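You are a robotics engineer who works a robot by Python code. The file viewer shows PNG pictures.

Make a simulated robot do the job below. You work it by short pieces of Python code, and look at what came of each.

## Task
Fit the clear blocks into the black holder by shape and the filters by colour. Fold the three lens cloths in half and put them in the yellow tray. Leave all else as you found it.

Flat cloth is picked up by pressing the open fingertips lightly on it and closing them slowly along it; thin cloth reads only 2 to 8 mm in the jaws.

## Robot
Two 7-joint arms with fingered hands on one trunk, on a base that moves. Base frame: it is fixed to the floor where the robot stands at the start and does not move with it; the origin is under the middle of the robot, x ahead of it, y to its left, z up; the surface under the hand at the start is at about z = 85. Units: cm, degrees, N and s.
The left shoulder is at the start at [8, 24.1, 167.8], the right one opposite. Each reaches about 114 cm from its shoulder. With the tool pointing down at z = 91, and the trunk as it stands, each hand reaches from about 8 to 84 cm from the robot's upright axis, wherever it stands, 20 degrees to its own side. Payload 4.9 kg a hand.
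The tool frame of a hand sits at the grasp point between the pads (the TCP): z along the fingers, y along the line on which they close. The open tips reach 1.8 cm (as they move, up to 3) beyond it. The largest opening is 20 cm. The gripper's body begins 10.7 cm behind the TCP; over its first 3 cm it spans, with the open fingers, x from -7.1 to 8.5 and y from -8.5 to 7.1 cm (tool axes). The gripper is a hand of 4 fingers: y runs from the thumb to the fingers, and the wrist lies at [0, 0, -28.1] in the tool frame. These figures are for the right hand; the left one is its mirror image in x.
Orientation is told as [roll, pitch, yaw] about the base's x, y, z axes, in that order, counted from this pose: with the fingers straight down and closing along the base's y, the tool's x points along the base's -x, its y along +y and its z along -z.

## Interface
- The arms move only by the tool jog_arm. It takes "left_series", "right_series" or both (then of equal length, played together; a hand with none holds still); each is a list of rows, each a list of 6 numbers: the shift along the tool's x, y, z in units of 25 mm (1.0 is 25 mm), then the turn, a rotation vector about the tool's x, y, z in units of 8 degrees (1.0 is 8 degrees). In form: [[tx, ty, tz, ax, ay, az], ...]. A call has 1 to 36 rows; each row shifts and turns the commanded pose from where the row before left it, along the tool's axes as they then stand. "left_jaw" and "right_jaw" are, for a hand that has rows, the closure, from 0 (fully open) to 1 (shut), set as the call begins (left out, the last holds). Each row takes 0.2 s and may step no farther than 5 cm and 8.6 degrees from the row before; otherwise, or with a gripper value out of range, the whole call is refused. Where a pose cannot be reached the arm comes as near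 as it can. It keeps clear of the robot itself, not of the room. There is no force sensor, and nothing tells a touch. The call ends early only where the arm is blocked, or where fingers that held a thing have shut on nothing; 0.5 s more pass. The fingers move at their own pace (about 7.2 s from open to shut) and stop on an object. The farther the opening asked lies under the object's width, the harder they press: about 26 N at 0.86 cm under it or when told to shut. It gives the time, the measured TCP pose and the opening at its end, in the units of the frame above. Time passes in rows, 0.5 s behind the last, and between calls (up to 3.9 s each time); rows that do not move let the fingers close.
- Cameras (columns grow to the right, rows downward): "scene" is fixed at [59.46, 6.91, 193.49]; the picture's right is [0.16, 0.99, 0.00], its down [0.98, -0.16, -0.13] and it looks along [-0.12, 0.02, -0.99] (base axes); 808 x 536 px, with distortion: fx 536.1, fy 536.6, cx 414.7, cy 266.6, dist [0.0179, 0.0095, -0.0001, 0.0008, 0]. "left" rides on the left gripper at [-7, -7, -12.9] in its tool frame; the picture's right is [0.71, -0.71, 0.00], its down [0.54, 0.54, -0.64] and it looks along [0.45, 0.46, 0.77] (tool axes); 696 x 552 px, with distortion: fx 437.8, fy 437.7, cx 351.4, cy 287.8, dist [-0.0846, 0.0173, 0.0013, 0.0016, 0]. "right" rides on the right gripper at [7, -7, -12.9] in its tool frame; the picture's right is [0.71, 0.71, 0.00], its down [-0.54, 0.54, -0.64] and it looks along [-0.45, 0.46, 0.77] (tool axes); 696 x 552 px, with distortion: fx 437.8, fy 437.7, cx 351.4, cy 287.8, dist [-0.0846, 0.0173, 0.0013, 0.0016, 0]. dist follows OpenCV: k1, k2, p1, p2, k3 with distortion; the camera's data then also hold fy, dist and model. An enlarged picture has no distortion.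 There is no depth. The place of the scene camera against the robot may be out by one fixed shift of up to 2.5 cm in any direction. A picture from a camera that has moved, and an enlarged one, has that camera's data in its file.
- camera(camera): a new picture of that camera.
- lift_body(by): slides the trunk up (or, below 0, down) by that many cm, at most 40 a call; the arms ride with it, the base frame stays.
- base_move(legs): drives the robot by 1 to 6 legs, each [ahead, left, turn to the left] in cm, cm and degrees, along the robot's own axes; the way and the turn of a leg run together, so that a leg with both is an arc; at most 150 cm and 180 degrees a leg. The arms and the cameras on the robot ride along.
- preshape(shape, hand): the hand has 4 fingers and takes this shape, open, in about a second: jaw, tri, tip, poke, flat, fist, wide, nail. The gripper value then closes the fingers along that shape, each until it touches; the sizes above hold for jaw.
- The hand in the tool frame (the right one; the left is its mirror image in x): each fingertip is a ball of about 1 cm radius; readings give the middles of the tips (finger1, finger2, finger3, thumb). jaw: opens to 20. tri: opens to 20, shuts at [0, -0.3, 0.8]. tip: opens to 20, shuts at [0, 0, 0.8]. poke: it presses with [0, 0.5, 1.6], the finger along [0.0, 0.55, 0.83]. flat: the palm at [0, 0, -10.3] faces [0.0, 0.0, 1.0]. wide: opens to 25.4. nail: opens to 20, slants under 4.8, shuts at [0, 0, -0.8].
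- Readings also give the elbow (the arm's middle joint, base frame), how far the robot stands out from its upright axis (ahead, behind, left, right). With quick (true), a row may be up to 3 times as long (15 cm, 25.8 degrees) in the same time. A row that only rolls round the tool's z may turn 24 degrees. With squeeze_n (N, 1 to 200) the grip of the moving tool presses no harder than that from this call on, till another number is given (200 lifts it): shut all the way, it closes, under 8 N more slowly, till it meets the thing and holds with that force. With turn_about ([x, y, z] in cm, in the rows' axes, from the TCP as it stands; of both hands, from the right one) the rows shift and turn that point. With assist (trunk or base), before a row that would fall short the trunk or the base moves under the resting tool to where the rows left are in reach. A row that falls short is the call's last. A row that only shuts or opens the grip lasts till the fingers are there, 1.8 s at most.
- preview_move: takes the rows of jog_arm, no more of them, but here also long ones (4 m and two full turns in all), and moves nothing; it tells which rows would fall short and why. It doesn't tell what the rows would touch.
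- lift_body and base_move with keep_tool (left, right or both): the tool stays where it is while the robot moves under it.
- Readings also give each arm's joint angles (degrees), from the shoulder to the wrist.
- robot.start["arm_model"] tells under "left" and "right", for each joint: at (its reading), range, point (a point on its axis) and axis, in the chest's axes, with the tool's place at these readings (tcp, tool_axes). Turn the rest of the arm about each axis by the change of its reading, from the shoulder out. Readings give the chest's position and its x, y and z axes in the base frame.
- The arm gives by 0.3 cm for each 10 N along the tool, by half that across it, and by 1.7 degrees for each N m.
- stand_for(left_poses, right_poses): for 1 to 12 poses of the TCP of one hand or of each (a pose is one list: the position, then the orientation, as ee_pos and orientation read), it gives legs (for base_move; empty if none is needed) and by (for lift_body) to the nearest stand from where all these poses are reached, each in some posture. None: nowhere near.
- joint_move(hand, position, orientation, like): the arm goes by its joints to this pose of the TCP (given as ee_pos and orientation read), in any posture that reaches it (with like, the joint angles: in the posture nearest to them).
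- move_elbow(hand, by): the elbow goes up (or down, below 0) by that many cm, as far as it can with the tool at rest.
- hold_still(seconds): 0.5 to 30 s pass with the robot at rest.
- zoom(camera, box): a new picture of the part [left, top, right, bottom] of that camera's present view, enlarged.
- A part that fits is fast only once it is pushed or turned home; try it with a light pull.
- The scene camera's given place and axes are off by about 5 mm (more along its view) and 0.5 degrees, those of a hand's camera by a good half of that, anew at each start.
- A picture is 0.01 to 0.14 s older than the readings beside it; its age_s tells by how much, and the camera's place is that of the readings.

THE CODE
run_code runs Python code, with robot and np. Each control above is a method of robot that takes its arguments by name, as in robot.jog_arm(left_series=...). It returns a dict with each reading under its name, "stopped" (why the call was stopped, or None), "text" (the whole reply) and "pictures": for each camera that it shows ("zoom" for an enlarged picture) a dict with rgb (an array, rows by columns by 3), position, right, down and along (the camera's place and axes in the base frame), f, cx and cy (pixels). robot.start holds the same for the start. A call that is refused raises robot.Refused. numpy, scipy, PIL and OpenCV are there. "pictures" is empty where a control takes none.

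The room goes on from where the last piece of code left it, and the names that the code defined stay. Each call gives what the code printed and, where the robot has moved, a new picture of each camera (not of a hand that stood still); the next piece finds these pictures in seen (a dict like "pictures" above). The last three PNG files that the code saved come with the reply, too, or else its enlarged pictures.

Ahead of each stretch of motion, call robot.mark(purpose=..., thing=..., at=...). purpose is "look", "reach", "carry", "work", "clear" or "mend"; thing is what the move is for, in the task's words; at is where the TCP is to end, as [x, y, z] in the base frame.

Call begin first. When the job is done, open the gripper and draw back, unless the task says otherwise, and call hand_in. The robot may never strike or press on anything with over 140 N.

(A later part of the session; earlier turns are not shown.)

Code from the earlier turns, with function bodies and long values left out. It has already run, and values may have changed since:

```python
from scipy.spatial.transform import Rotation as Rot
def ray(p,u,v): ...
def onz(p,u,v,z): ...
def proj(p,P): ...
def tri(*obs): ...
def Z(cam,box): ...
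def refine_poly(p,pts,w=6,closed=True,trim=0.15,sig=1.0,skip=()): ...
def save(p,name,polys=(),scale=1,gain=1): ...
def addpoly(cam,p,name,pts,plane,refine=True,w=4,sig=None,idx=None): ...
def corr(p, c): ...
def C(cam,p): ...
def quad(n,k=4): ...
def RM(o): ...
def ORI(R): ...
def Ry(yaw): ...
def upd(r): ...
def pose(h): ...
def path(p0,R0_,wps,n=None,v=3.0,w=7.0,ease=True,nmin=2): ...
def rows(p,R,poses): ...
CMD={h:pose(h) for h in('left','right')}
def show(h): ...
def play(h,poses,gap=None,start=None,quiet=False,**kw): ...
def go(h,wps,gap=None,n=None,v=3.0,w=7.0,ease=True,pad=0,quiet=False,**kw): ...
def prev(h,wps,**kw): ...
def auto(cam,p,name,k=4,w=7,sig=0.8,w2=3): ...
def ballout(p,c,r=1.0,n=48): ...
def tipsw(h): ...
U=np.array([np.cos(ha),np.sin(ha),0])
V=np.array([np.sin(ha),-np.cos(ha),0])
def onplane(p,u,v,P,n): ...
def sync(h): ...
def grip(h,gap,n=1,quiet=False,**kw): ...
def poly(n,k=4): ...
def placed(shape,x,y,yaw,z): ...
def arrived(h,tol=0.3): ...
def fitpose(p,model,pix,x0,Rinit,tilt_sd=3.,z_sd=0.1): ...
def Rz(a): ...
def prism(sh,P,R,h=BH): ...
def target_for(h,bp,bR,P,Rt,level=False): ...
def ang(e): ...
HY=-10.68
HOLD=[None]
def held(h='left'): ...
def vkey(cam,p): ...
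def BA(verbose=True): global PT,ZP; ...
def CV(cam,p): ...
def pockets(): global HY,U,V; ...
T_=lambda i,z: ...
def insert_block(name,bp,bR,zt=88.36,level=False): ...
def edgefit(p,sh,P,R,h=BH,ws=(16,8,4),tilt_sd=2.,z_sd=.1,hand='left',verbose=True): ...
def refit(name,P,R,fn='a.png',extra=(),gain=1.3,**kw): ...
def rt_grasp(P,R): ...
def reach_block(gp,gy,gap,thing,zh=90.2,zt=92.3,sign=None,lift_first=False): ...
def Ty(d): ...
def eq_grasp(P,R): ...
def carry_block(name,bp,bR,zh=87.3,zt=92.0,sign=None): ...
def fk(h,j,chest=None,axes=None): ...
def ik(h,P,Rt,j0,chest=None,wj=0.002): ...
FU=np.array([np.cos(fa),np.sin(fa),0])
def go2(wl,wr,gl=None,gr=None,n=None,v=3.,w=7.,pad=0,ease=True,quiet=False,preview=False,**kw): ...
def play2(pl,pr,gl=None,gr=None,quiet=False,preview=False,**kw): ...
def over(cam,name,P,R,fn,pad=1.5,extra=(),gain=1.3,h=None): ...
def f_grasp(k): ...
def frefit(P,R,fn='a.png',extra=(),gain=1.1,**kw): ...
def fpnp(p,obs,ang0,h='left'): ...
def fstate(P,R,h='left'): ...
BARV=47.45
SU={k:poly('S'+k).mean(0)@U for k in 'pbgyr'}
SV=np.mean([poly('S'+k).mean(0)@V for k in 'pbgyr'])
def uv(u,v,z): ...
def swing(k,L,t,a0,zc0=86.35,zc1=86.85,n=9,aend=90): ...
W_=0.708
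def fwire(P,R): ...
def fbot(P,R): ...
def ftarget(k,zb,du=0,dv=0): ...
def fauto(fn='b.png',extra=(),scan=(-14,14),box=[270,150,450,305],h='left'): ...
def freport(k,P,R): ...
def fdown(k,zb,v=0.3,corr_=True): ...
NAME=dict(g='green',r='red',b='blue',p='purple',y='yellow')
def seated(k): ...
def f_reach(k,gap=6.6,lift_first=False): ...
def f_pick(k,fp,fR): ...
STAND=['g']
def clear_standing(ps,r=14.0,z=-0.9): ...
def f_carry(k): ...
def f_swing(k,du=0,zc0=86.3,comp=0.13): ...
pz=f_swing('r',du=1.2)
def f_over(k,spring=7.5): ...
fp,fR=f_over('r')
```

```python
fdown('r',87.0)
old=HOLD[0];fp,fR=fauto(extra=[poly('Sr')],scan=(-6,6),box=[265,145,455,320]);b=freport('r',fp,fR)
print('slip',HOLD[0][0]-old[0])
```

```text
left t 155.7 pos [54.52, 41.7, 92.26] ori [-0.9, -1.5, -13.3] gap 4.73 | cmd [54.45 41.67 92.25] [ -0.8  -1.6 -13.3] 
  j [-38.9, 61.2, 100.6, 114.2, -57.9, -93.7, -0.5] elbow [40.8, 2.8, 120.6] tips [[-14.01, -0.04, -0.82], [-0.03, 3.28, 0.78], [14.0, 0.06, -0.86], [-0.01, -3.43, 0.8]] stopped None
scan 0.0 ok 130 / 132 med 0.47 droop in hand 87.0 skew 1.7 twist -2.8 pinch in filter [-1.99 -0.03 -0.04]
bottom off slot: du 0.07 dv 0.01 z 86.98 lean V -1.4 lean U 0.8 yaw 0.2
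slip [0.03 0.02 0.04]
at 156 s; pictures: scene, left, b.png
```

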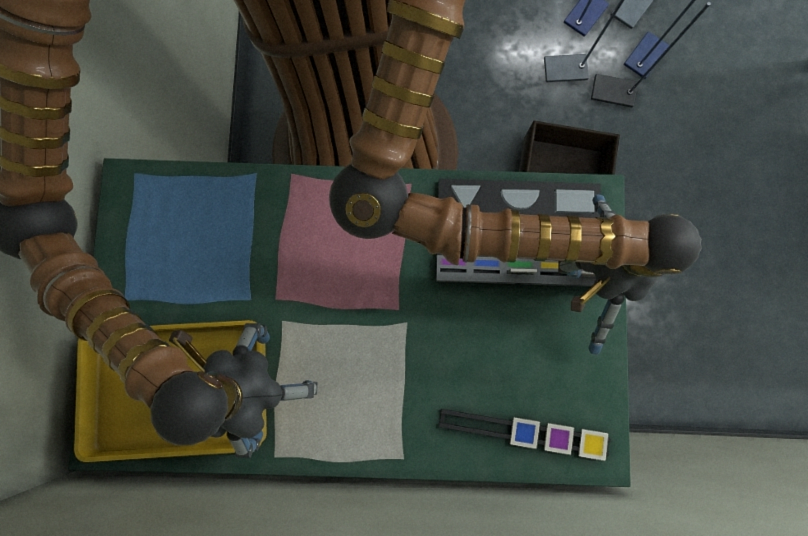

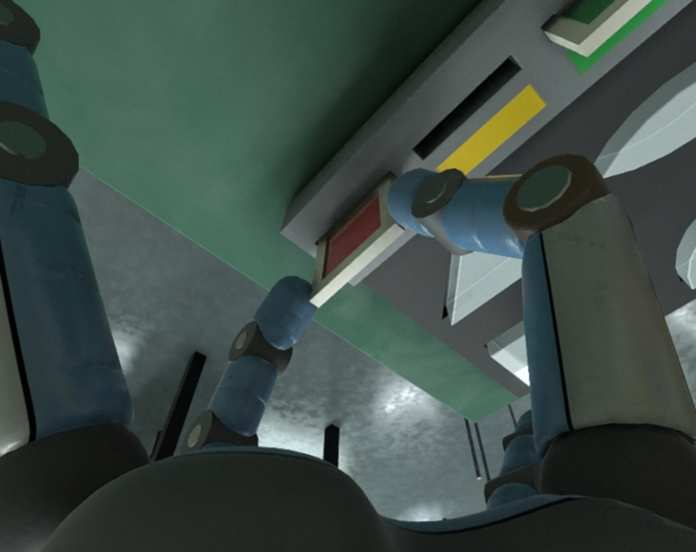

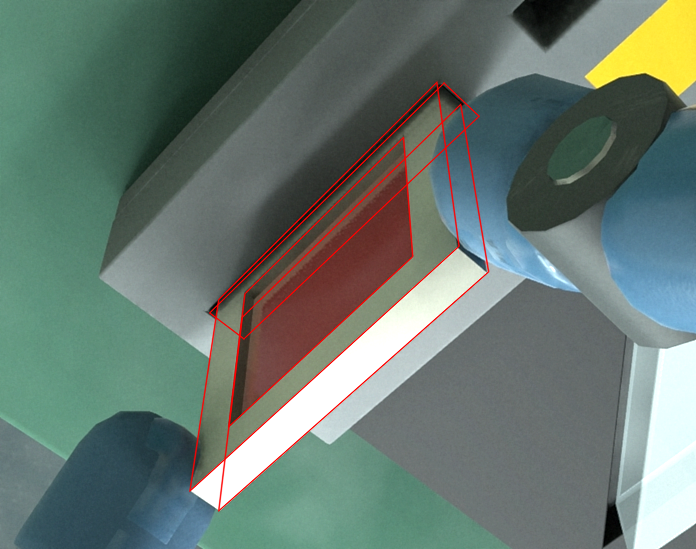

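```python
fdown('r',85.6,v=0.4)
robot.mark(purpose='clear',thing='red filter',at=CMD['left'][0].tolist())
grip('left',6.4)
zf=Z('left',[265,145,455,320]);p=C('left',zf)
save(zf,'b.png',[proj(p,q) for q in fwire(*seated('r'))],gain=1.8)
STAND.append('r')
fp,fR=f_reach('p',gap=6.4)
```

```text
left t 157.2 pos [54.46, 41.6, 90.89] ori [-0.8, -1.5, -13.3] gap 4.73 | cmd [54.5  41.63 90.88] [ -0.9  -1.5 -13.3] 
  j [-39.3, 60.4, 101.8, 113.5, -56.6, -92.7, 0.1] elbow [40.3, 2.8, 120.0] tips [[-14.01, -0.04, -0.82], [-0.03, 3.28, 0.78], [14.0, 0.06, -0.86], [-0.01, -3.43, 0.8]] stopped None
left t 158.6 pos [54.47, 41.63, 90.86] ori [-0.8, -1.5, -13.3] gap 6.29 | cmd [54.5  41.63 90.88] [ -0.9  -1.5 -13.3] 
  j [-39.3, 60.4, 101.8, 113.4, -56.6, -92.7, 0.1] elbow [40.4, 2.9, 119.9] tips [[-14.61, 0.03, -1.33], [-0.06, 4.13, 0.75], [14.0, 0.06, -0.86], [-0.03, -4.08, 0.78]] stopped None
max V of side tips 79.92558265907532 wall 87.1624904578467
left t 162.7 pos [83.65, 28.57, 89.48] ori [0.0, -0.1, -108.6] gap 6.29 | cmd [83.67 28.74 89.33] [   0.      0.   -108.23] 
  j [-24.6, 60.4, 72.5, 58.3, -55.9, -87.7, -48.4] elbow [45.6, 11.3, 121.8] tips [[-14.61, 0.03, -1.33], [-0.06, 4.13, 0.75], [14.67, -0.02, -1.26], [-0.03, -4.08, 0.78]] stopped None
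edgefit [84.32 30.59 86.09] [ 0.   -0.   71.68] moved [0.04 0.   0.02] n 119 med 0.058583742605343936
at 163 s; pictures: scene, left, b.png, a.png
```

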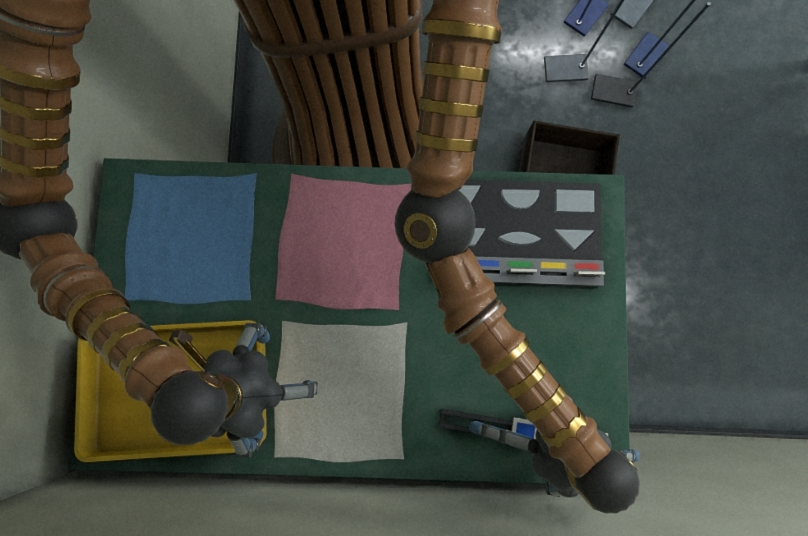

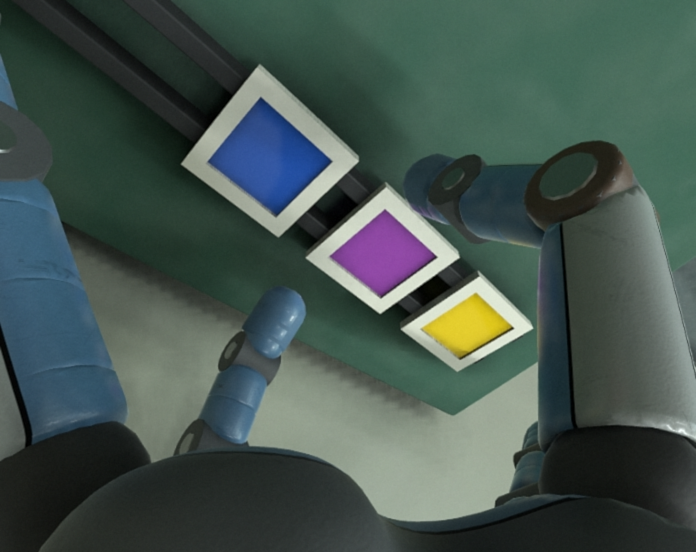

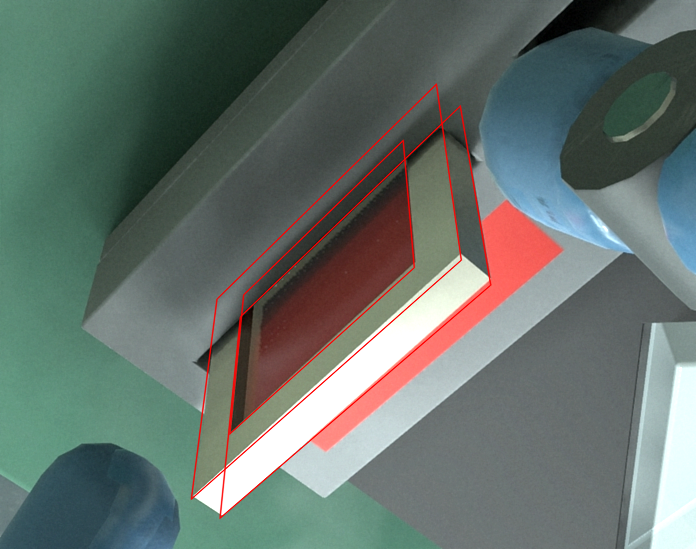

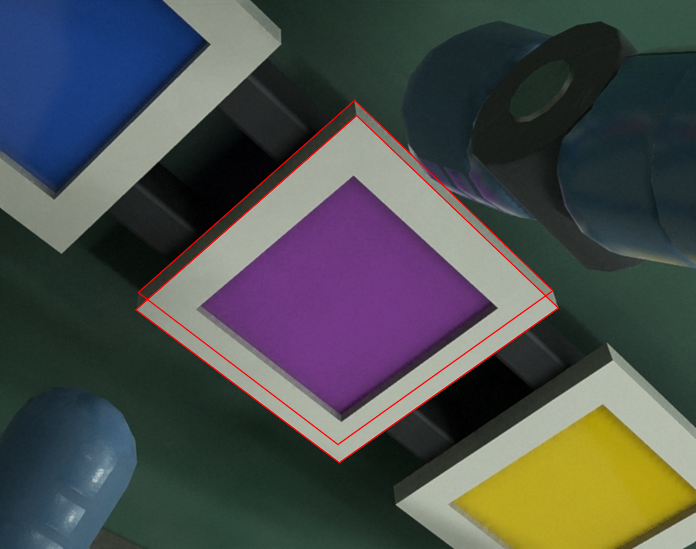

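```python
G=0.48
def f_pick(k,fp,fR):
    gp=fp+fR@[-(2.5-G),0,.37+.8];S=Ry(ang(fR[:,0])-180)
    robot.mark(purpose='reach',thing=NAME[k]+' filter',at=gp.tolist())
    sync('left');go('left',[(gp,S)],v=0.8)
    T=[fR.T@(t-fp) for t in tipsw('left')[[1,3]]];print('tips',T);m=np.mean(T,0)
    if arrived('left') and abs(m[2]-.37)<0.11 and -2.2<m[0]<-1.85:
        grip('left',4.4,squeeze_n=1);return True
    return False
if f_pick('p',fp,fR): pz=f_carry('p')
```

```text
left t 164.1 pos [83.73, 28.75, 87.2] ori [0.0, -0.1, -108.1] gap 6.29 | cmd [83.68 28.68 87.26] [   0.      0.   -108.32] 
  j [-23.5, 60.1, 73.9, 55.4, -56.4, -84.9, -47.1] elbow [45.7, 12.1, 121.5] tips [[-14.61, 0.03, -1.33], [-0.06, 4.13, 0.75], [14.67, -0.02, -1.26], [-0.03, -4.08, 0.78]] stopped None
tips [array([-1.98, -4.15,  0.36]), array([-1.98,  4.06,  0.33])]
left t 166.0 pos [83.63, 28.64, 87.33] ori [0.1, -0.1, -108.1] gap 4.77 | cmd [83.68 28.68 87.26] [   0.      0.   -108.32] 
  j [-23.8, 60.0, 73.9, 56.0, -56.3, -85.1, -47.3] elbow [45.5, 11.8, 121.5] tips [[-14.27, 0.02, -0.93], [-0.01, 3.43, 0.83], [13.83, 0.01, -0.66], [-0.01, -3.31, 0.73]] stopped None
max V of side tips 79.97832725323164 clear 2.6008402476749812
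left t 170.6 pos [56.49, 14.35, 90.32] ori [-0.1, -0.3, -10.9] gap 4.77 | cmd [56.59 14.43 90.4 ] [  0.     0.   -10.76] 
  j [-71.4, 63.7, 104.5, 113.0, -59.7, -87.9, 33.6] elbow [24.4, -12.2, 122.0] tips [[-14.27, 0.02, -0.93], [-0.01, 3.43, 0.83], [13.83, 0.01, -0.66], [-0.01, -3.31, 0.73]] stopped None
at 171 s; pictures: scene, left, a.png
```

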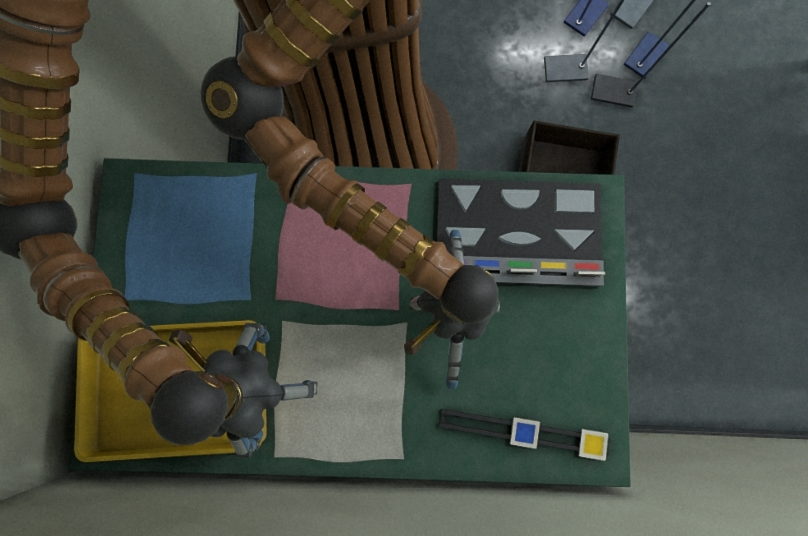

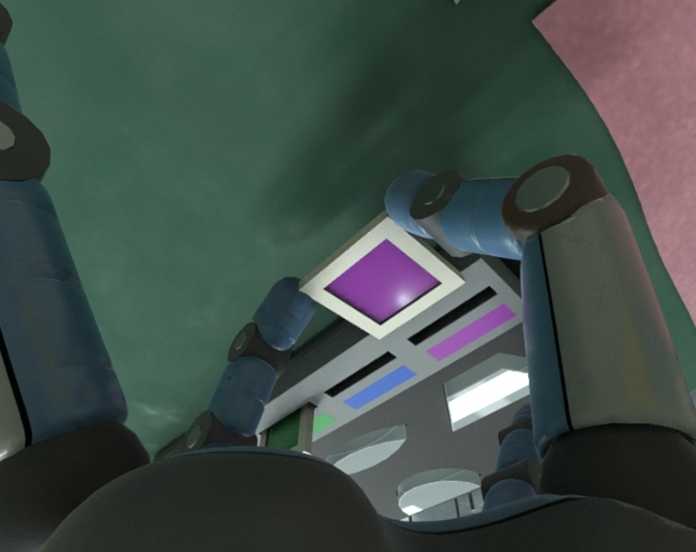

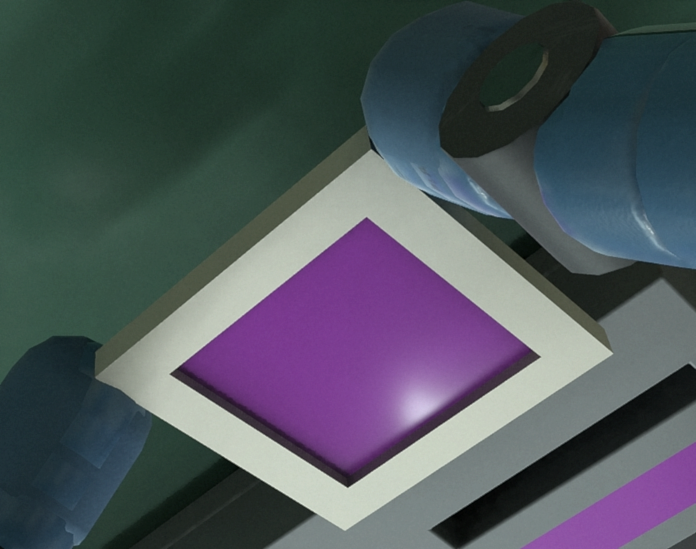

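```python
fp,fR=fpnp(pz,{(-1,1,1):(371,149),(-1,-1,1):(96,378),(1,-1,1):(345,531),(1,1,1):(613,353),(-1,-1,0):(95,352),(-W_,W_,1):(367,217),(W_,W_,1):(541,356),(W_,-W_,1):(348,488),(-W_,-W_,1):(170,375)},8)
print([fR.T@(t-fp) for t in tipsw('left')[[1,3]]])
```

```text
res 1.6800728720736515
droop in hand 5.6 skew -0.2 twist 0.1 pinch in filter [-2.1   0.05  0.29]
[array([-2.11, -3.38,  0.27]), array([-2.1 ,  3.36,  0.36])]
at 171 s; pictures: none, as the robot has not moved
```

```python
pz=f_swing('p',du=0,zc0=86.85,comp=0.08)
P,R=held();tp,tR=pose('left');HOLD[0]=(tR.T@(P+R@[0,0,.17]-tp),HOLD[0][1])
fp,fR=fauto(scan=(-8,8),box=[265,145,455,320]);freport('p',fp,fR)
```

```text
L 4.595689907877308 t 0.20709828064795754 a0 5.8998269689923095 clear 6.159512511390954
left t 175.0 pos [51.47, 15.4, 92.14] ori [0.5, 0.0, -10.4] gap 4.77 | cmd [51.44 15.41 92.17] [  0.     0.   -10.76] 
  j [-76.2, 64.3, 107.0, 121.7, -59.5, -89.8, 30.2] elbow [21.3, -13.6, 122.3] tips [[-14.27, 0.02, -0.93], [-0.01, 3.43, 0.83], [13.83, 0.01, -0.66], [-0.01, -3.31, 0.73]] stopped None
scan 2.0 ok 100 / 132 med 0.24 droop in hand 91.2 skew -0.1 twist 0.4 pinch in filter [-2.1   0.02  0.21]
bottom off slot: du 0.06 dv 2.36 z 86.74 lean V 1.2 lean U 0.5 yaw -0.0
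at 175 s; pictures: scene, left, a.png, b.png
```

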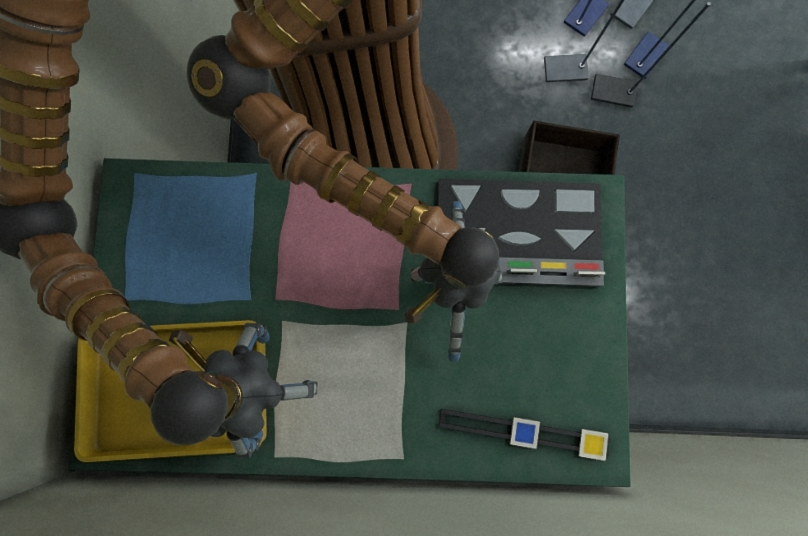

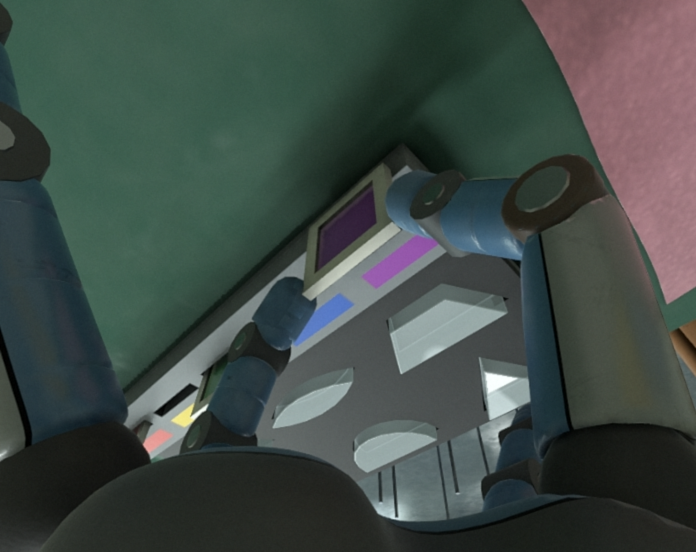

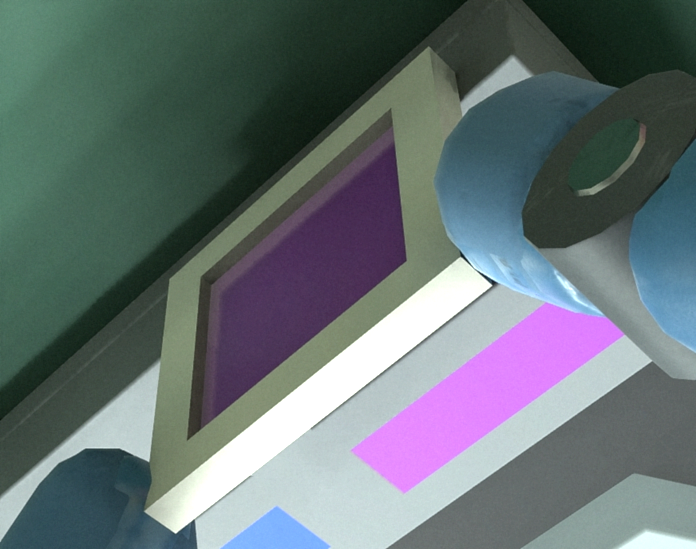

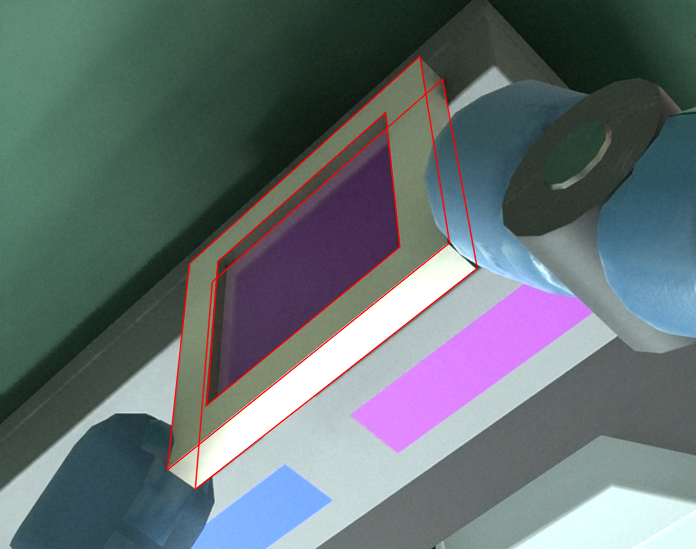

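```python
fp,fR=f_over('p',spring=8)
b=fbot(fp,fR)
if abs(b[0]-SU['p'])<0.3 and abs(b[1]-SV)<0.3:
    fdown('p',87.0)
    old=HOLD[0];fp,fR=fauto('a.png',extra=[poly('Sp')],scan=(-6,6),box=[265,145,455,320]);b=freport('p',fp,fR);print('slip',HOLD[0][0]-old[0])
```

```text
clear 6.161862950619664 [ -0.    -6.79 -10.36]
left t 177.1 pos [49.12, 15.83, 93.3] ori [-0.1, -6.6, -10.4] gap 4.77 | cmd [49.15 15.82 93.24] [ -0.    -6.79 -10.36] 
  j [-80.8, 64.6, 110.8, 130.2, -51.4, -88.9, 26.0] elbow [18.2, -14.5, 122.2] tips [[-14.27, 0.02, -0.93], [-0.01, 3.43, 0.83], [13.83, 0.01, -0.66], [-0.01, -3.31, 0.73]] stopped None
scan -1.5 ok 130 / 132 med 0.26 droop in hand 81.0 skew -0.0 twist 0.3 pinch in filter [-2.12  0.03  0.23]
bottom off slot: du -0.00 dv -0.20 z 87.89 lean V -2.4 lean U -0.2 yaw 0.1
left t 178.6 pos [49.34, 15.75, 92.37] ori [-0.1, -6.5, -10.4] gap 4.77 | cmd [49.32 15.8  92.41] [ -0.1  -6.6 -10.4] 
  j [-80.7, 64.2, 111.6, 129.1, -50.7, -88.2, 26.5] elbow [18.2, -14.4, 121.9] tips [[-14.27, 0.02, -0.93], [-0.01, 3.43, 0.83], [13.83, 0.01, -0.66], [-0.01, -3.31, 0.73]] stopped None
scan 1.0 ok 115 / 132 med 0.3 droop in hand 81.3 skew -0.4 twist 0.3 pinch in filter [-2.12  0.04  0.24]
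bottom off slot: du -0.05 dv 0.06 z 86.96 lean V -2.2 lean U -0.5 yaw 0.1
slip [-0.02  0.   -0.  ]
at 179 s; pictures: scene, left, b.png, a.png
```

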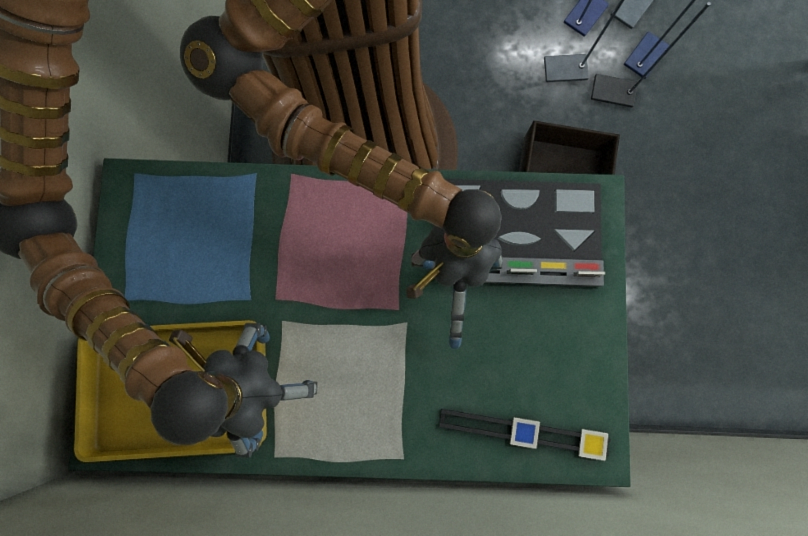

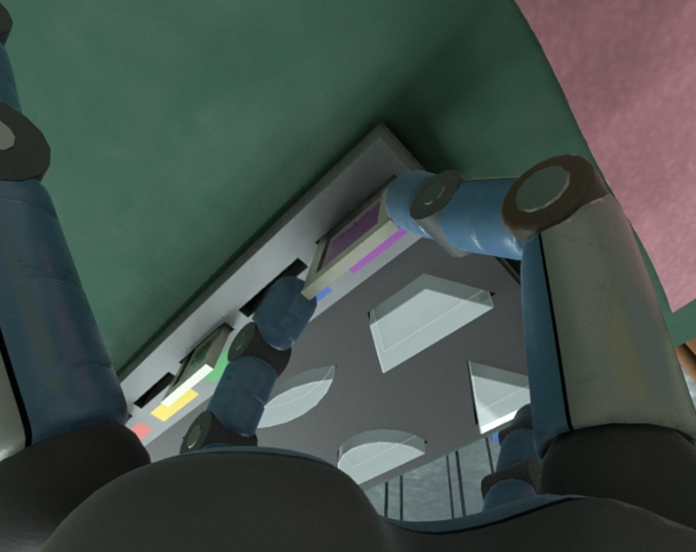

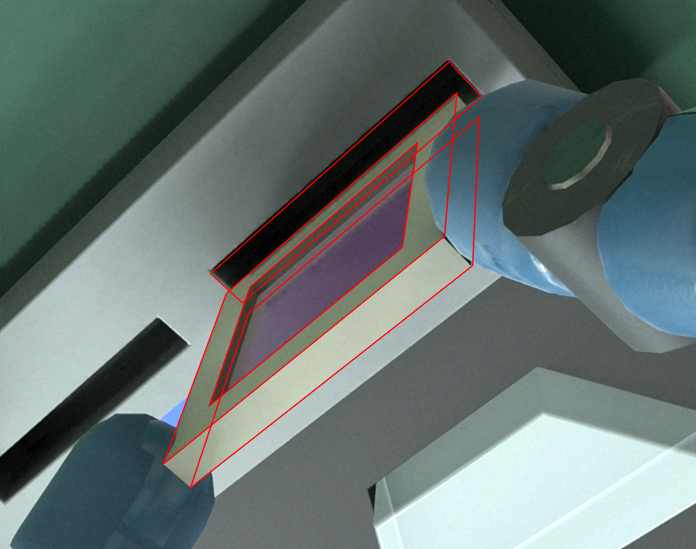

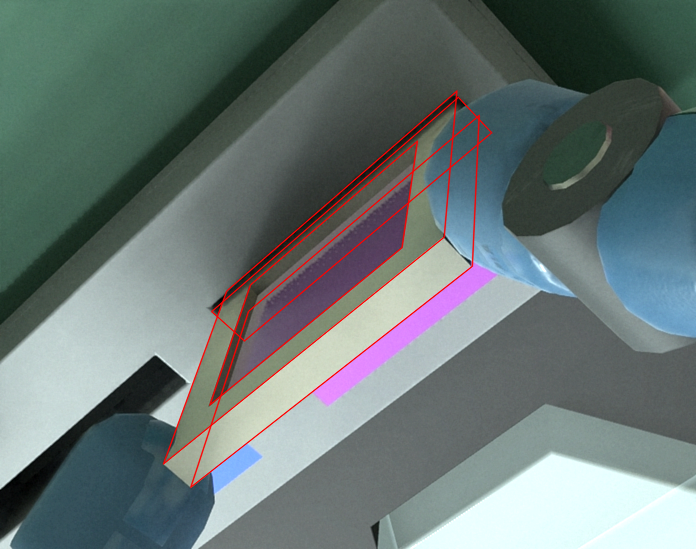

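```python
sync('left');tp,tR=pose('left');b=fbot(*held());q=tp+[0,0,85.6-b[2]]-0.16*V+0.03*U
robot.mark(purpose='carry',thing='purple filter',at=q.tolist())
go('left',[(q,tR)],v=0.4)
robot.mark(purpose='clear',thing='purple filter',at=q.tolist())
grip('left',6.4)
zf=Z('left',[265,145,455,320]);p=C('left',zf)
save(zf,'b.png',[proj(p,q) for q in fwire(*seated('p'))],gain=1.8)
STAND.append('p')
fp,fR=f_reach('b',gap=6.4)
```

```text
left t 180.8 pos [49.27, 15.8, 90.91] ori [-0.1, -6.5, -10.4] gap 4.77 | cmd [49.19 15.81 91.01] [ -0.1  -6.5 -10.4] 
  j [-80.9, 63.5, 113.1, 128.0, -49.3, -87.0, 26.8] elbow [17.9, -14.1, 121.3] tips [[-14.27, 0.02, -0.93], [-0.01, 3.43, 0.83], [13.83, 0.01, -0.66], [-0.01, -3.31, 0.73]] stopped None
left t 182.3 pos [49.28, 15.81, 90.89] ori [-0.1, -6.5, -10.4] gap 6.38 | cmd [49.19 15.81 91.01] [ -0.1  -6.5 -10.4] 
  j [-80.9, 63.5, 113.1, 128.0, -49.3, -87.0, 26.8] elbow [17.9, -14.1, 121.3] tips [[-14.64, -0.06, -1.24], [-0.06, 4.2, 0.8], [14.12, 0.02, -0.91], [-0.06, -4.15, 0.77]] stopped None
max V of side tips 79.05658973740798 wall 87.1624904578467
left t 186.6 pos [81.75, 22.43, 89.35] ori [-0.1, -0.1, -108.1] gap 6.38 | cmd [81.58 22.42 89.33] [   0.      0.   -108.23] 
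  j [-31.9, 57.9, 72.0, 63.9, -53.4, -90.0, -44.8] elbow [42.8, 7.0, 120.2] tips [[-14.64, -0.06, -1.24], [-0.06, 4.2, 0.8], [14.38, -0.01, -1.07], [-0.06, -4.15, 0.77]] stopped None
edgefit [82.23 24.33 86.08] [ 0.   -0.   71.71] moved [ 0.02 -0.01  0.  ] n 120 med 0.005451001642928244
at 187 s; pictures: scene, left, b.png, a.png
```

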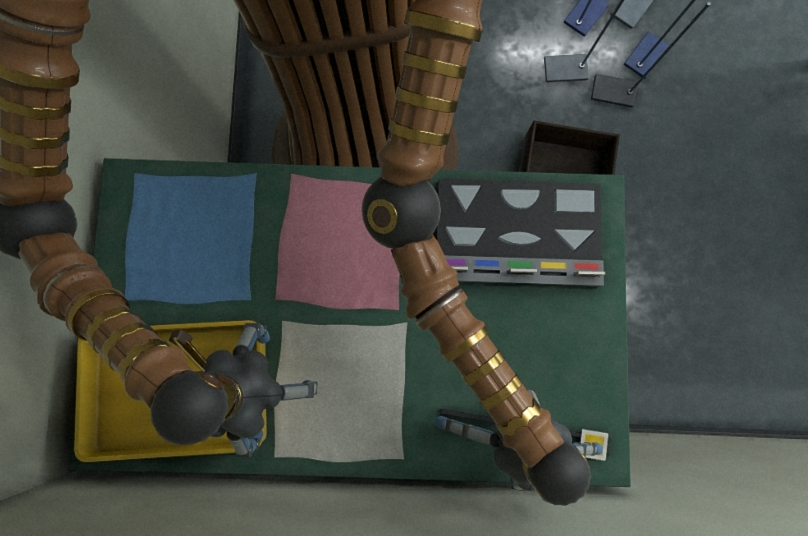

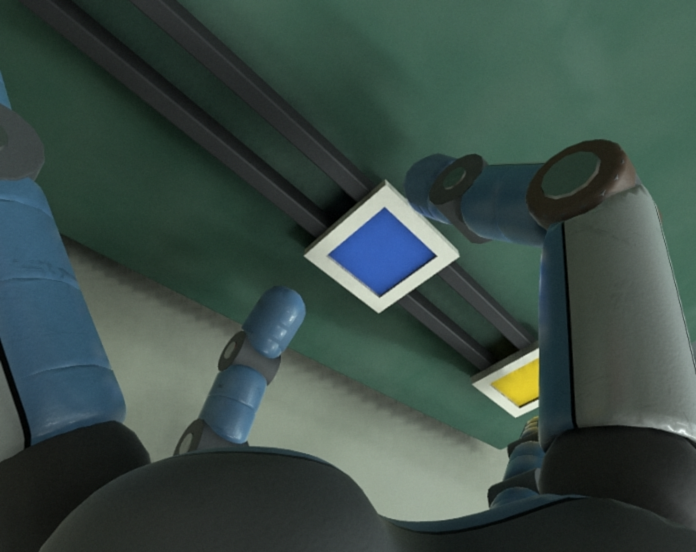

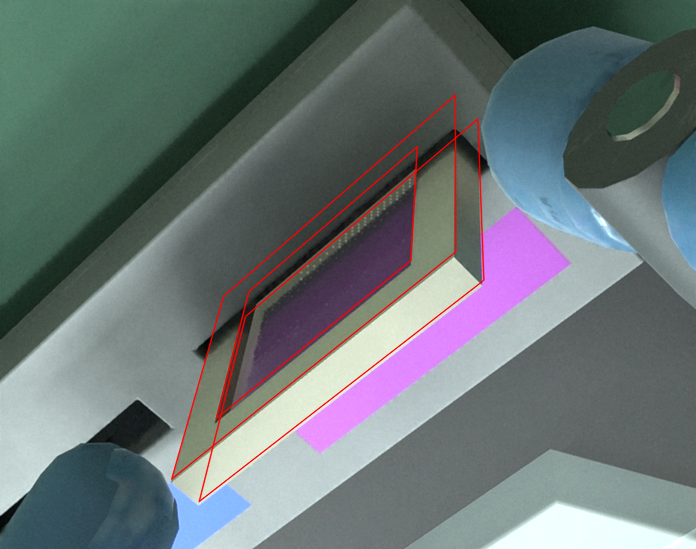

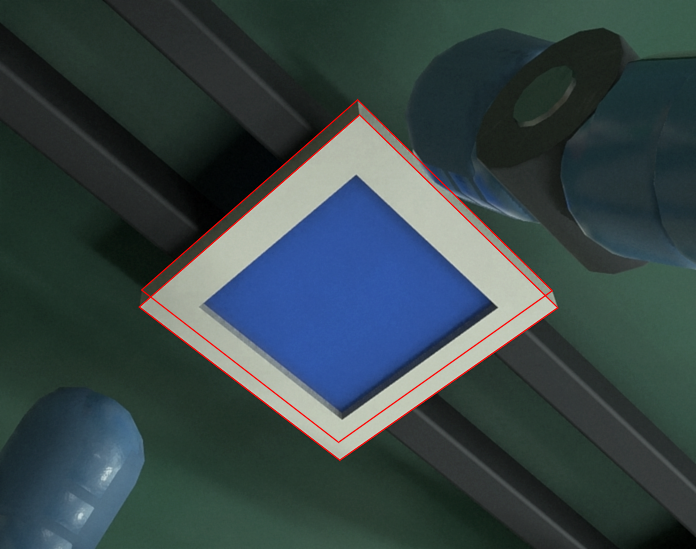

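```python
G=0.45
if f_pick('b',fp,fR): pz=f_carry('b')
```

```text
left t 188.7 pos [81.55, 22.27, 87.3] ori [0.5, 0.0, -108.6] gap 6.38 | cmd [81.59 22.38 87.25] [   0.      0.   -108.29] 
  j [-32.0, 56.4, 72.2, 63.1, -52.0, -88.1, -44.7] elbow [42.3, 7.3, 119.2] tips [[-14.64, -0.06, -1.24], [-0.06, 4.2, 0.8], [14.38, -0.01, -1.07], [-0.06, -4.15, 0.77]] stopped None
tips [array([-2.25, -4.2 ,  0.46]), array([-2.21,  4.15,  0.42])]
at 189 s; pictures: scene, left
```

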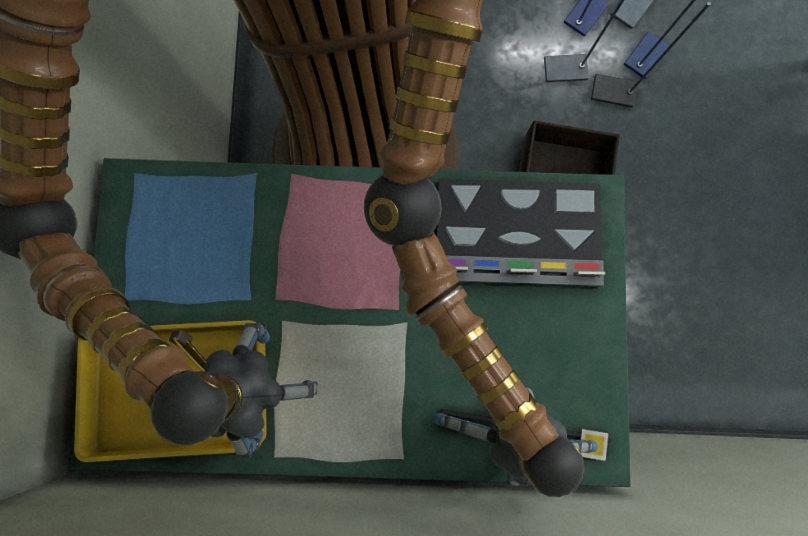

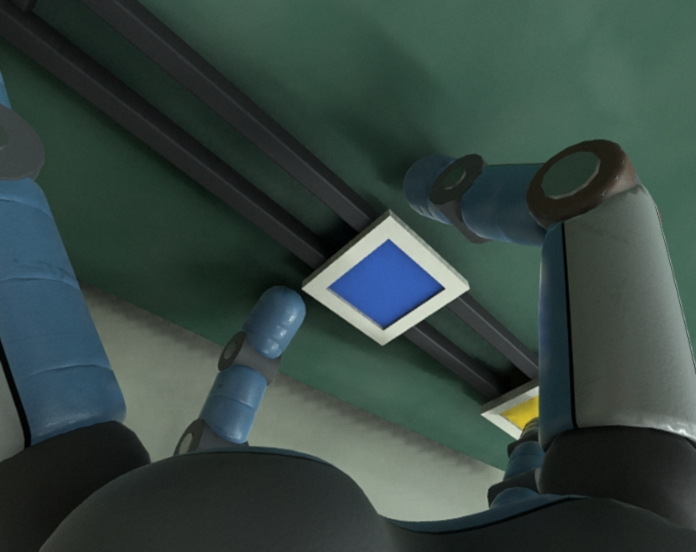

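```python
sync('left');p0,R_=CMD['left'];play('left',[(p0+0.16*FU+[0,0,-.07],R_)])
T=[fR.T@(t-fp) for t in tipsw('left')[[1,3]]];print('tips',T);m=np.mean(T,0)
if abs(m[2]-.37)<0.11 and -2.2<m[0]<-1.9:
    grip('left',4.4,squeeze_n=1);pz=f_carry('b')
```

```text
left t 189.2 pos [81.64, 22.53, 87.21] ori [0.5, 0.0, -108.6] gap 6.38 | cmd [81.6  22.42 87.23] [   0.5    0.  -108.6] 
  j [-31.7, 56.4, 72.1, 62.8, -52.0, -88.0, -44.8] elbow [42.4, 7.5, 119.3] tips [[-14.64, -0.06, -1.24], [-0.06, 4.2, 0.8], [14.38, -0.01, -1.07], [-0.06, -4.15, 0.77]] stopped None
tips [array([-1.98, -4.21,  0.37]), array([-1.93,  4.14,  0.33])]
left t 190.5 pos [81.63, 22.5, 87.22] ori [0.5, 0.0, -108.6] gap 4.84 | cmd [81.6  22.42 87.23] [   0.5    0.  -108.6] 
  j [-31.7, 56.4, 72.1, 62.8, -52.0, -88.0, -44.8] elbow [42.4, 7.5, 119.2] tips [[-14.24, 0.08, -1.09], [0.01, 3.46, 0.8], [14.07, 0.03, -0.85], [0.02, -3.29, 0.89]] stopped None
max V of side tips 79.16887564646521 clear 2.1998399806600593
left t 194.9 pos [57.78, 20.9, 90.49] ori [0.1, 0.1, -10.6] gap 4.84 | cmd [57.82 20.9  90.4 ] [  0.     0.   -10.76] 
  j [-64.1, 60.4, 101.7, 112.1, -58.2, -91.1, 28.7] elbow [28.4, -8.7, 120.0] tips [[-14.2, 0.12, -0.93], [0.01, 3.46, 0.8], [13.94, -0.03, -0.83], [0.02, -3.29, 0.89]] stopped None
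at 195 s; pictures: scene, left, a.png
```

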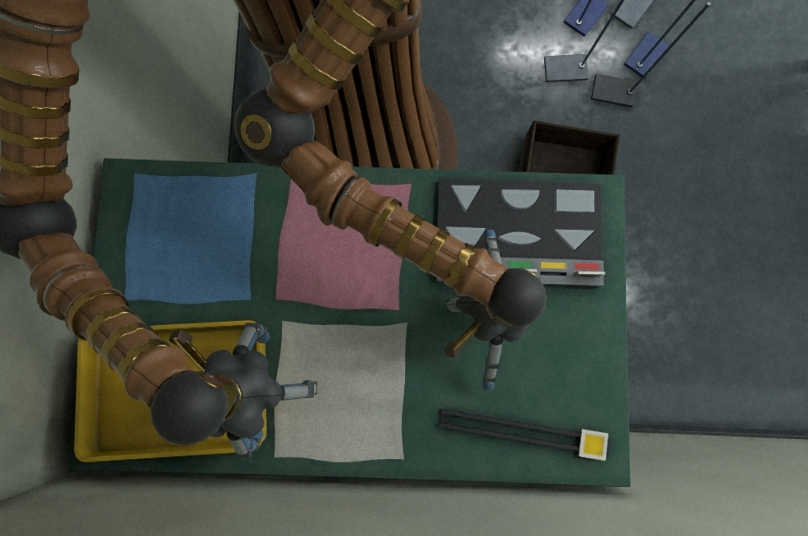

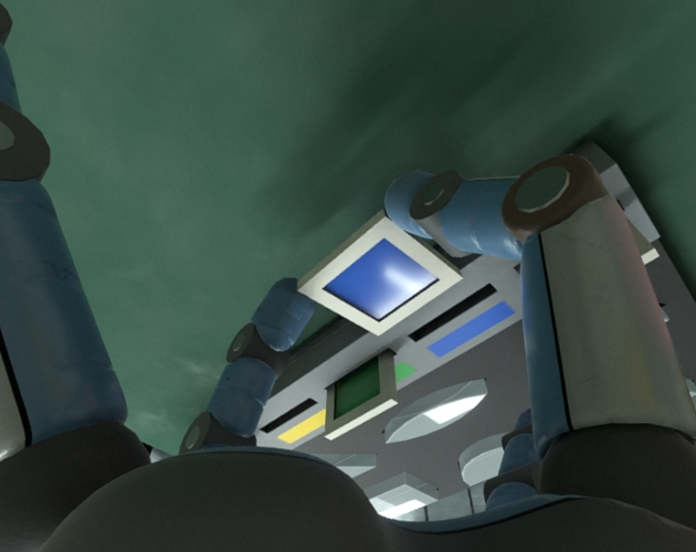

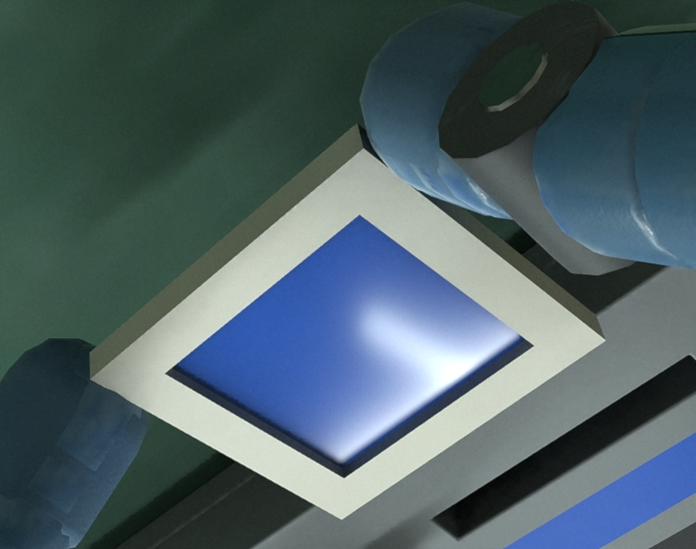

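```python
fp,fR=fpnp(pz,{(-1,1,1):(364,149),(-1,-1,1):(90,379),(1,-1,1):(342,520),(1,1,1):(605,339),(-1,-1,0):(90,353),(-1,1,0):(357,124),(-W_,W_,1):(360,215),(W_,W_,1):(533,345),(W_,-W_,1):(344,478),(-W_,-W_,1):(165,374)},8)
pz=f_swing('b',du=0.4,zc0=86.6,comp=0.05)
P,R=held();tp,tR=pose('left');HOLD[0]=(tR.T@(P+R@[0,0,.1]-tp),HOLD[0][1])
fp,fR=fauto(scan=(-8,8),box=[265,145,455,320]);freport('b',fp,fR)
```

```text
res 1.8361870412001338
droop in hand 8.2 skew -0.7 twist 0.1 pinch in filter [-2.04  0.1   0.3 ]
L 4.540516478874471 t 0.1965612466731036 a0 8.137539942293193 clear 0.6834750544307666
left t 199.2 pos [52.77, 22.32, 92.13] ori [0.1, 0.2, -10.7] gap 4.84 | cmd [52.73 22.27 92.14] [  0.     0.   -10.76] 
  j [-67.6, 60.3, 104.4, 120.9, -57.4, -93.9, 23.4] elbow [26.3, -9.8, 119.8] tips [[-14.2, 0.12, -0.93], [0.01, 3.46, 0.8], [13.94, -0.03, -0.83], [0.02, -3.29, 0.89]] stopped None
scan 0.0 ok 131 / 132 med 0.28 droop in hand 91.5 skew -0.4 twist 0.4 pinch in filter [-2.08  0.06  0.21]
bottom off slot: du 0.50 dv 2.36 z 86.75 lean V 1.3 lean U -0.3 yaw -0.3
at 199 s; pictures: scene, left, a.png, b.png
```

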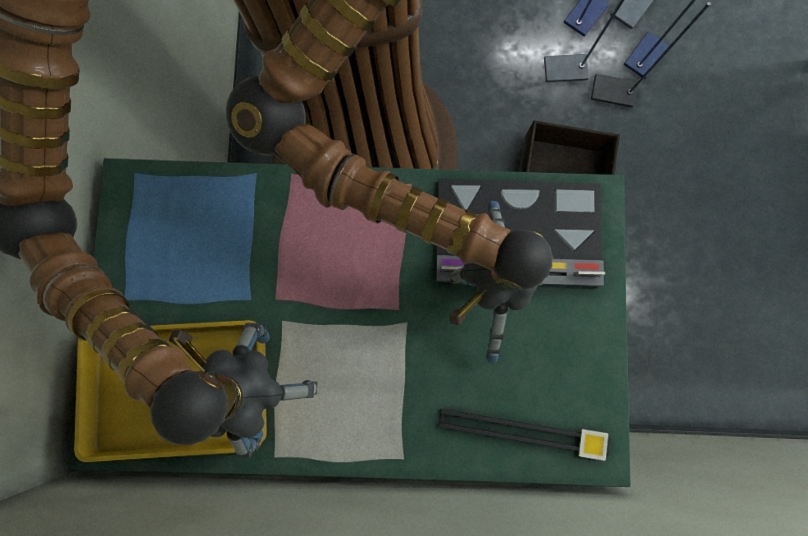

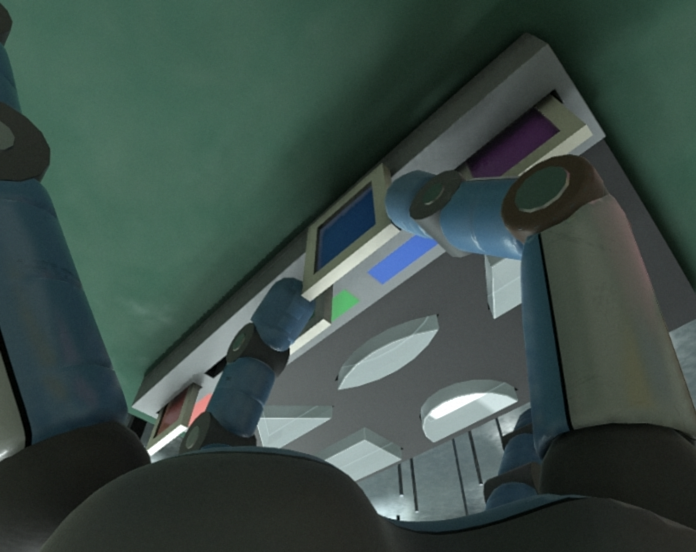

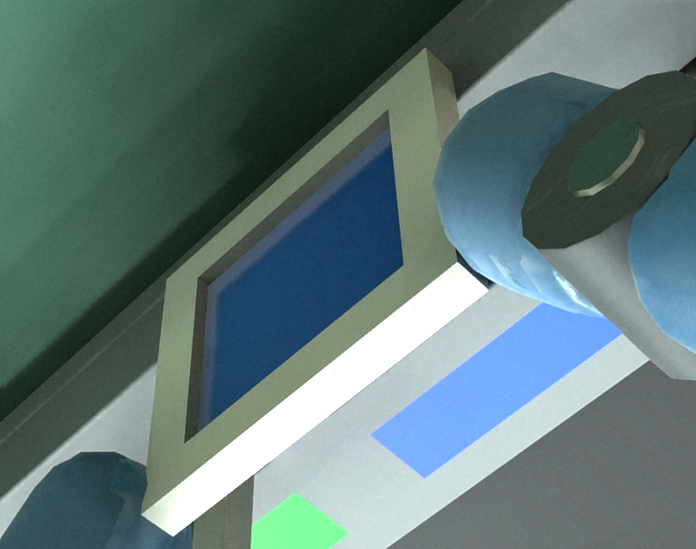

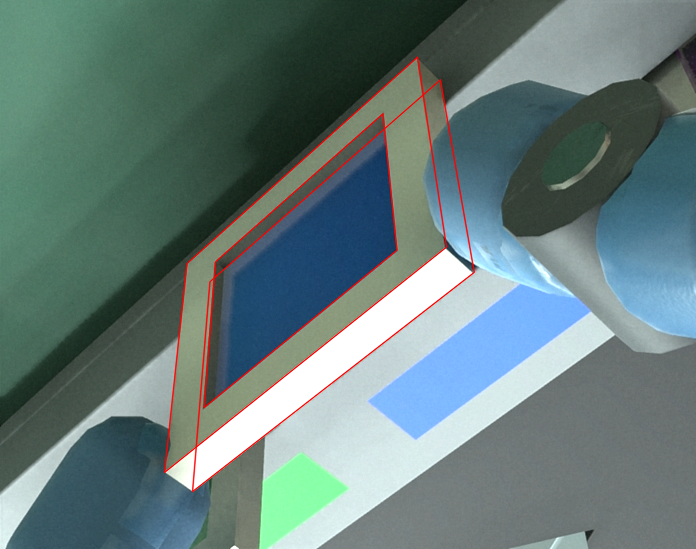

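```python
fp,fR=f_over('b',spring=9.5)
b=fbot(fp,fR)
if abs(b[0]-SU['b'])<0.3 and abs(b[1]-SV)<0.3:
    fdown('b',87.05)
    old=HOLD[0];fp,fR=fauto('a.png',extra=[poly('Sb')],scan=(-6,6),box=[265,145,455,320]);b=freport('b',fp,fR);print('slip',HOLD[0][0]-old[0],tipsw('left')[[1,3]][:,2])
```

```text
clear 0.6512310461476372 [  0.3   -7.96 -10.4 ]
left t 201.3 pos [50.3, 22.21, 93.21] ori [0.1, -8.1, -10.6] gap 4.84 | cmd [50.35 22.24 93.22] [  0.3   -7.96 -10.4 ] 
  j [-73.0, 60.6, 109.8, 130.4, -47.5, -92.7, 19.0] elbow [22.9, -11.4, 119.6] tips [[-14.2, 0.12, -0.93], [0.01, 3.46, 0.8], [13.94, -0.03, -0.83], [0.02, -3.29, 0.89]] stopped None
scan 0.5 ok 131 / 132 med 0.27 droop in hand 82.8 skew -0.4 twist 0.4 pinch in filter [-2.07  0.07  0.25]
bottom off slot: du -0.07 dv 0.07 z 87.85 lean V 0.9 lean U -0.3 yaw -0.2
left t 202.5 pos [50.31, 22.29, 92.45] ori [0.1, -8.0, -10.7] gap 4.84 | cmd [50.25 22.29 92.41] [  0.1  -8.1 -10.6] 
  j [-73.0, 60.2, 110.5, 129.8, -46.9, -92.1, 19.1] elbow [22.8, -11.2, 119.4] tips [[-14.2, 0.12, -0.93], [0.01, 3.46, 0.8], [13.94, -0.03, -0.83], [0.02, -3.29, 0.89]] stopped None
scan 1.0 ok 115 / 132 med 0.35 droop in hand 83.3 skew -0.6 twist 0.2 pinch in filter [-2.06  0.05  0.24]
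bottom off slot: du -0.02 dv 0.08 z 87.10 lean V 1.3 lean U -0.5 yaw -0.1
slip [-0.01 -0.02 -0.01] [91.66 91.56]
at 203 s; pictures: scene, left, b.png, a.png
```

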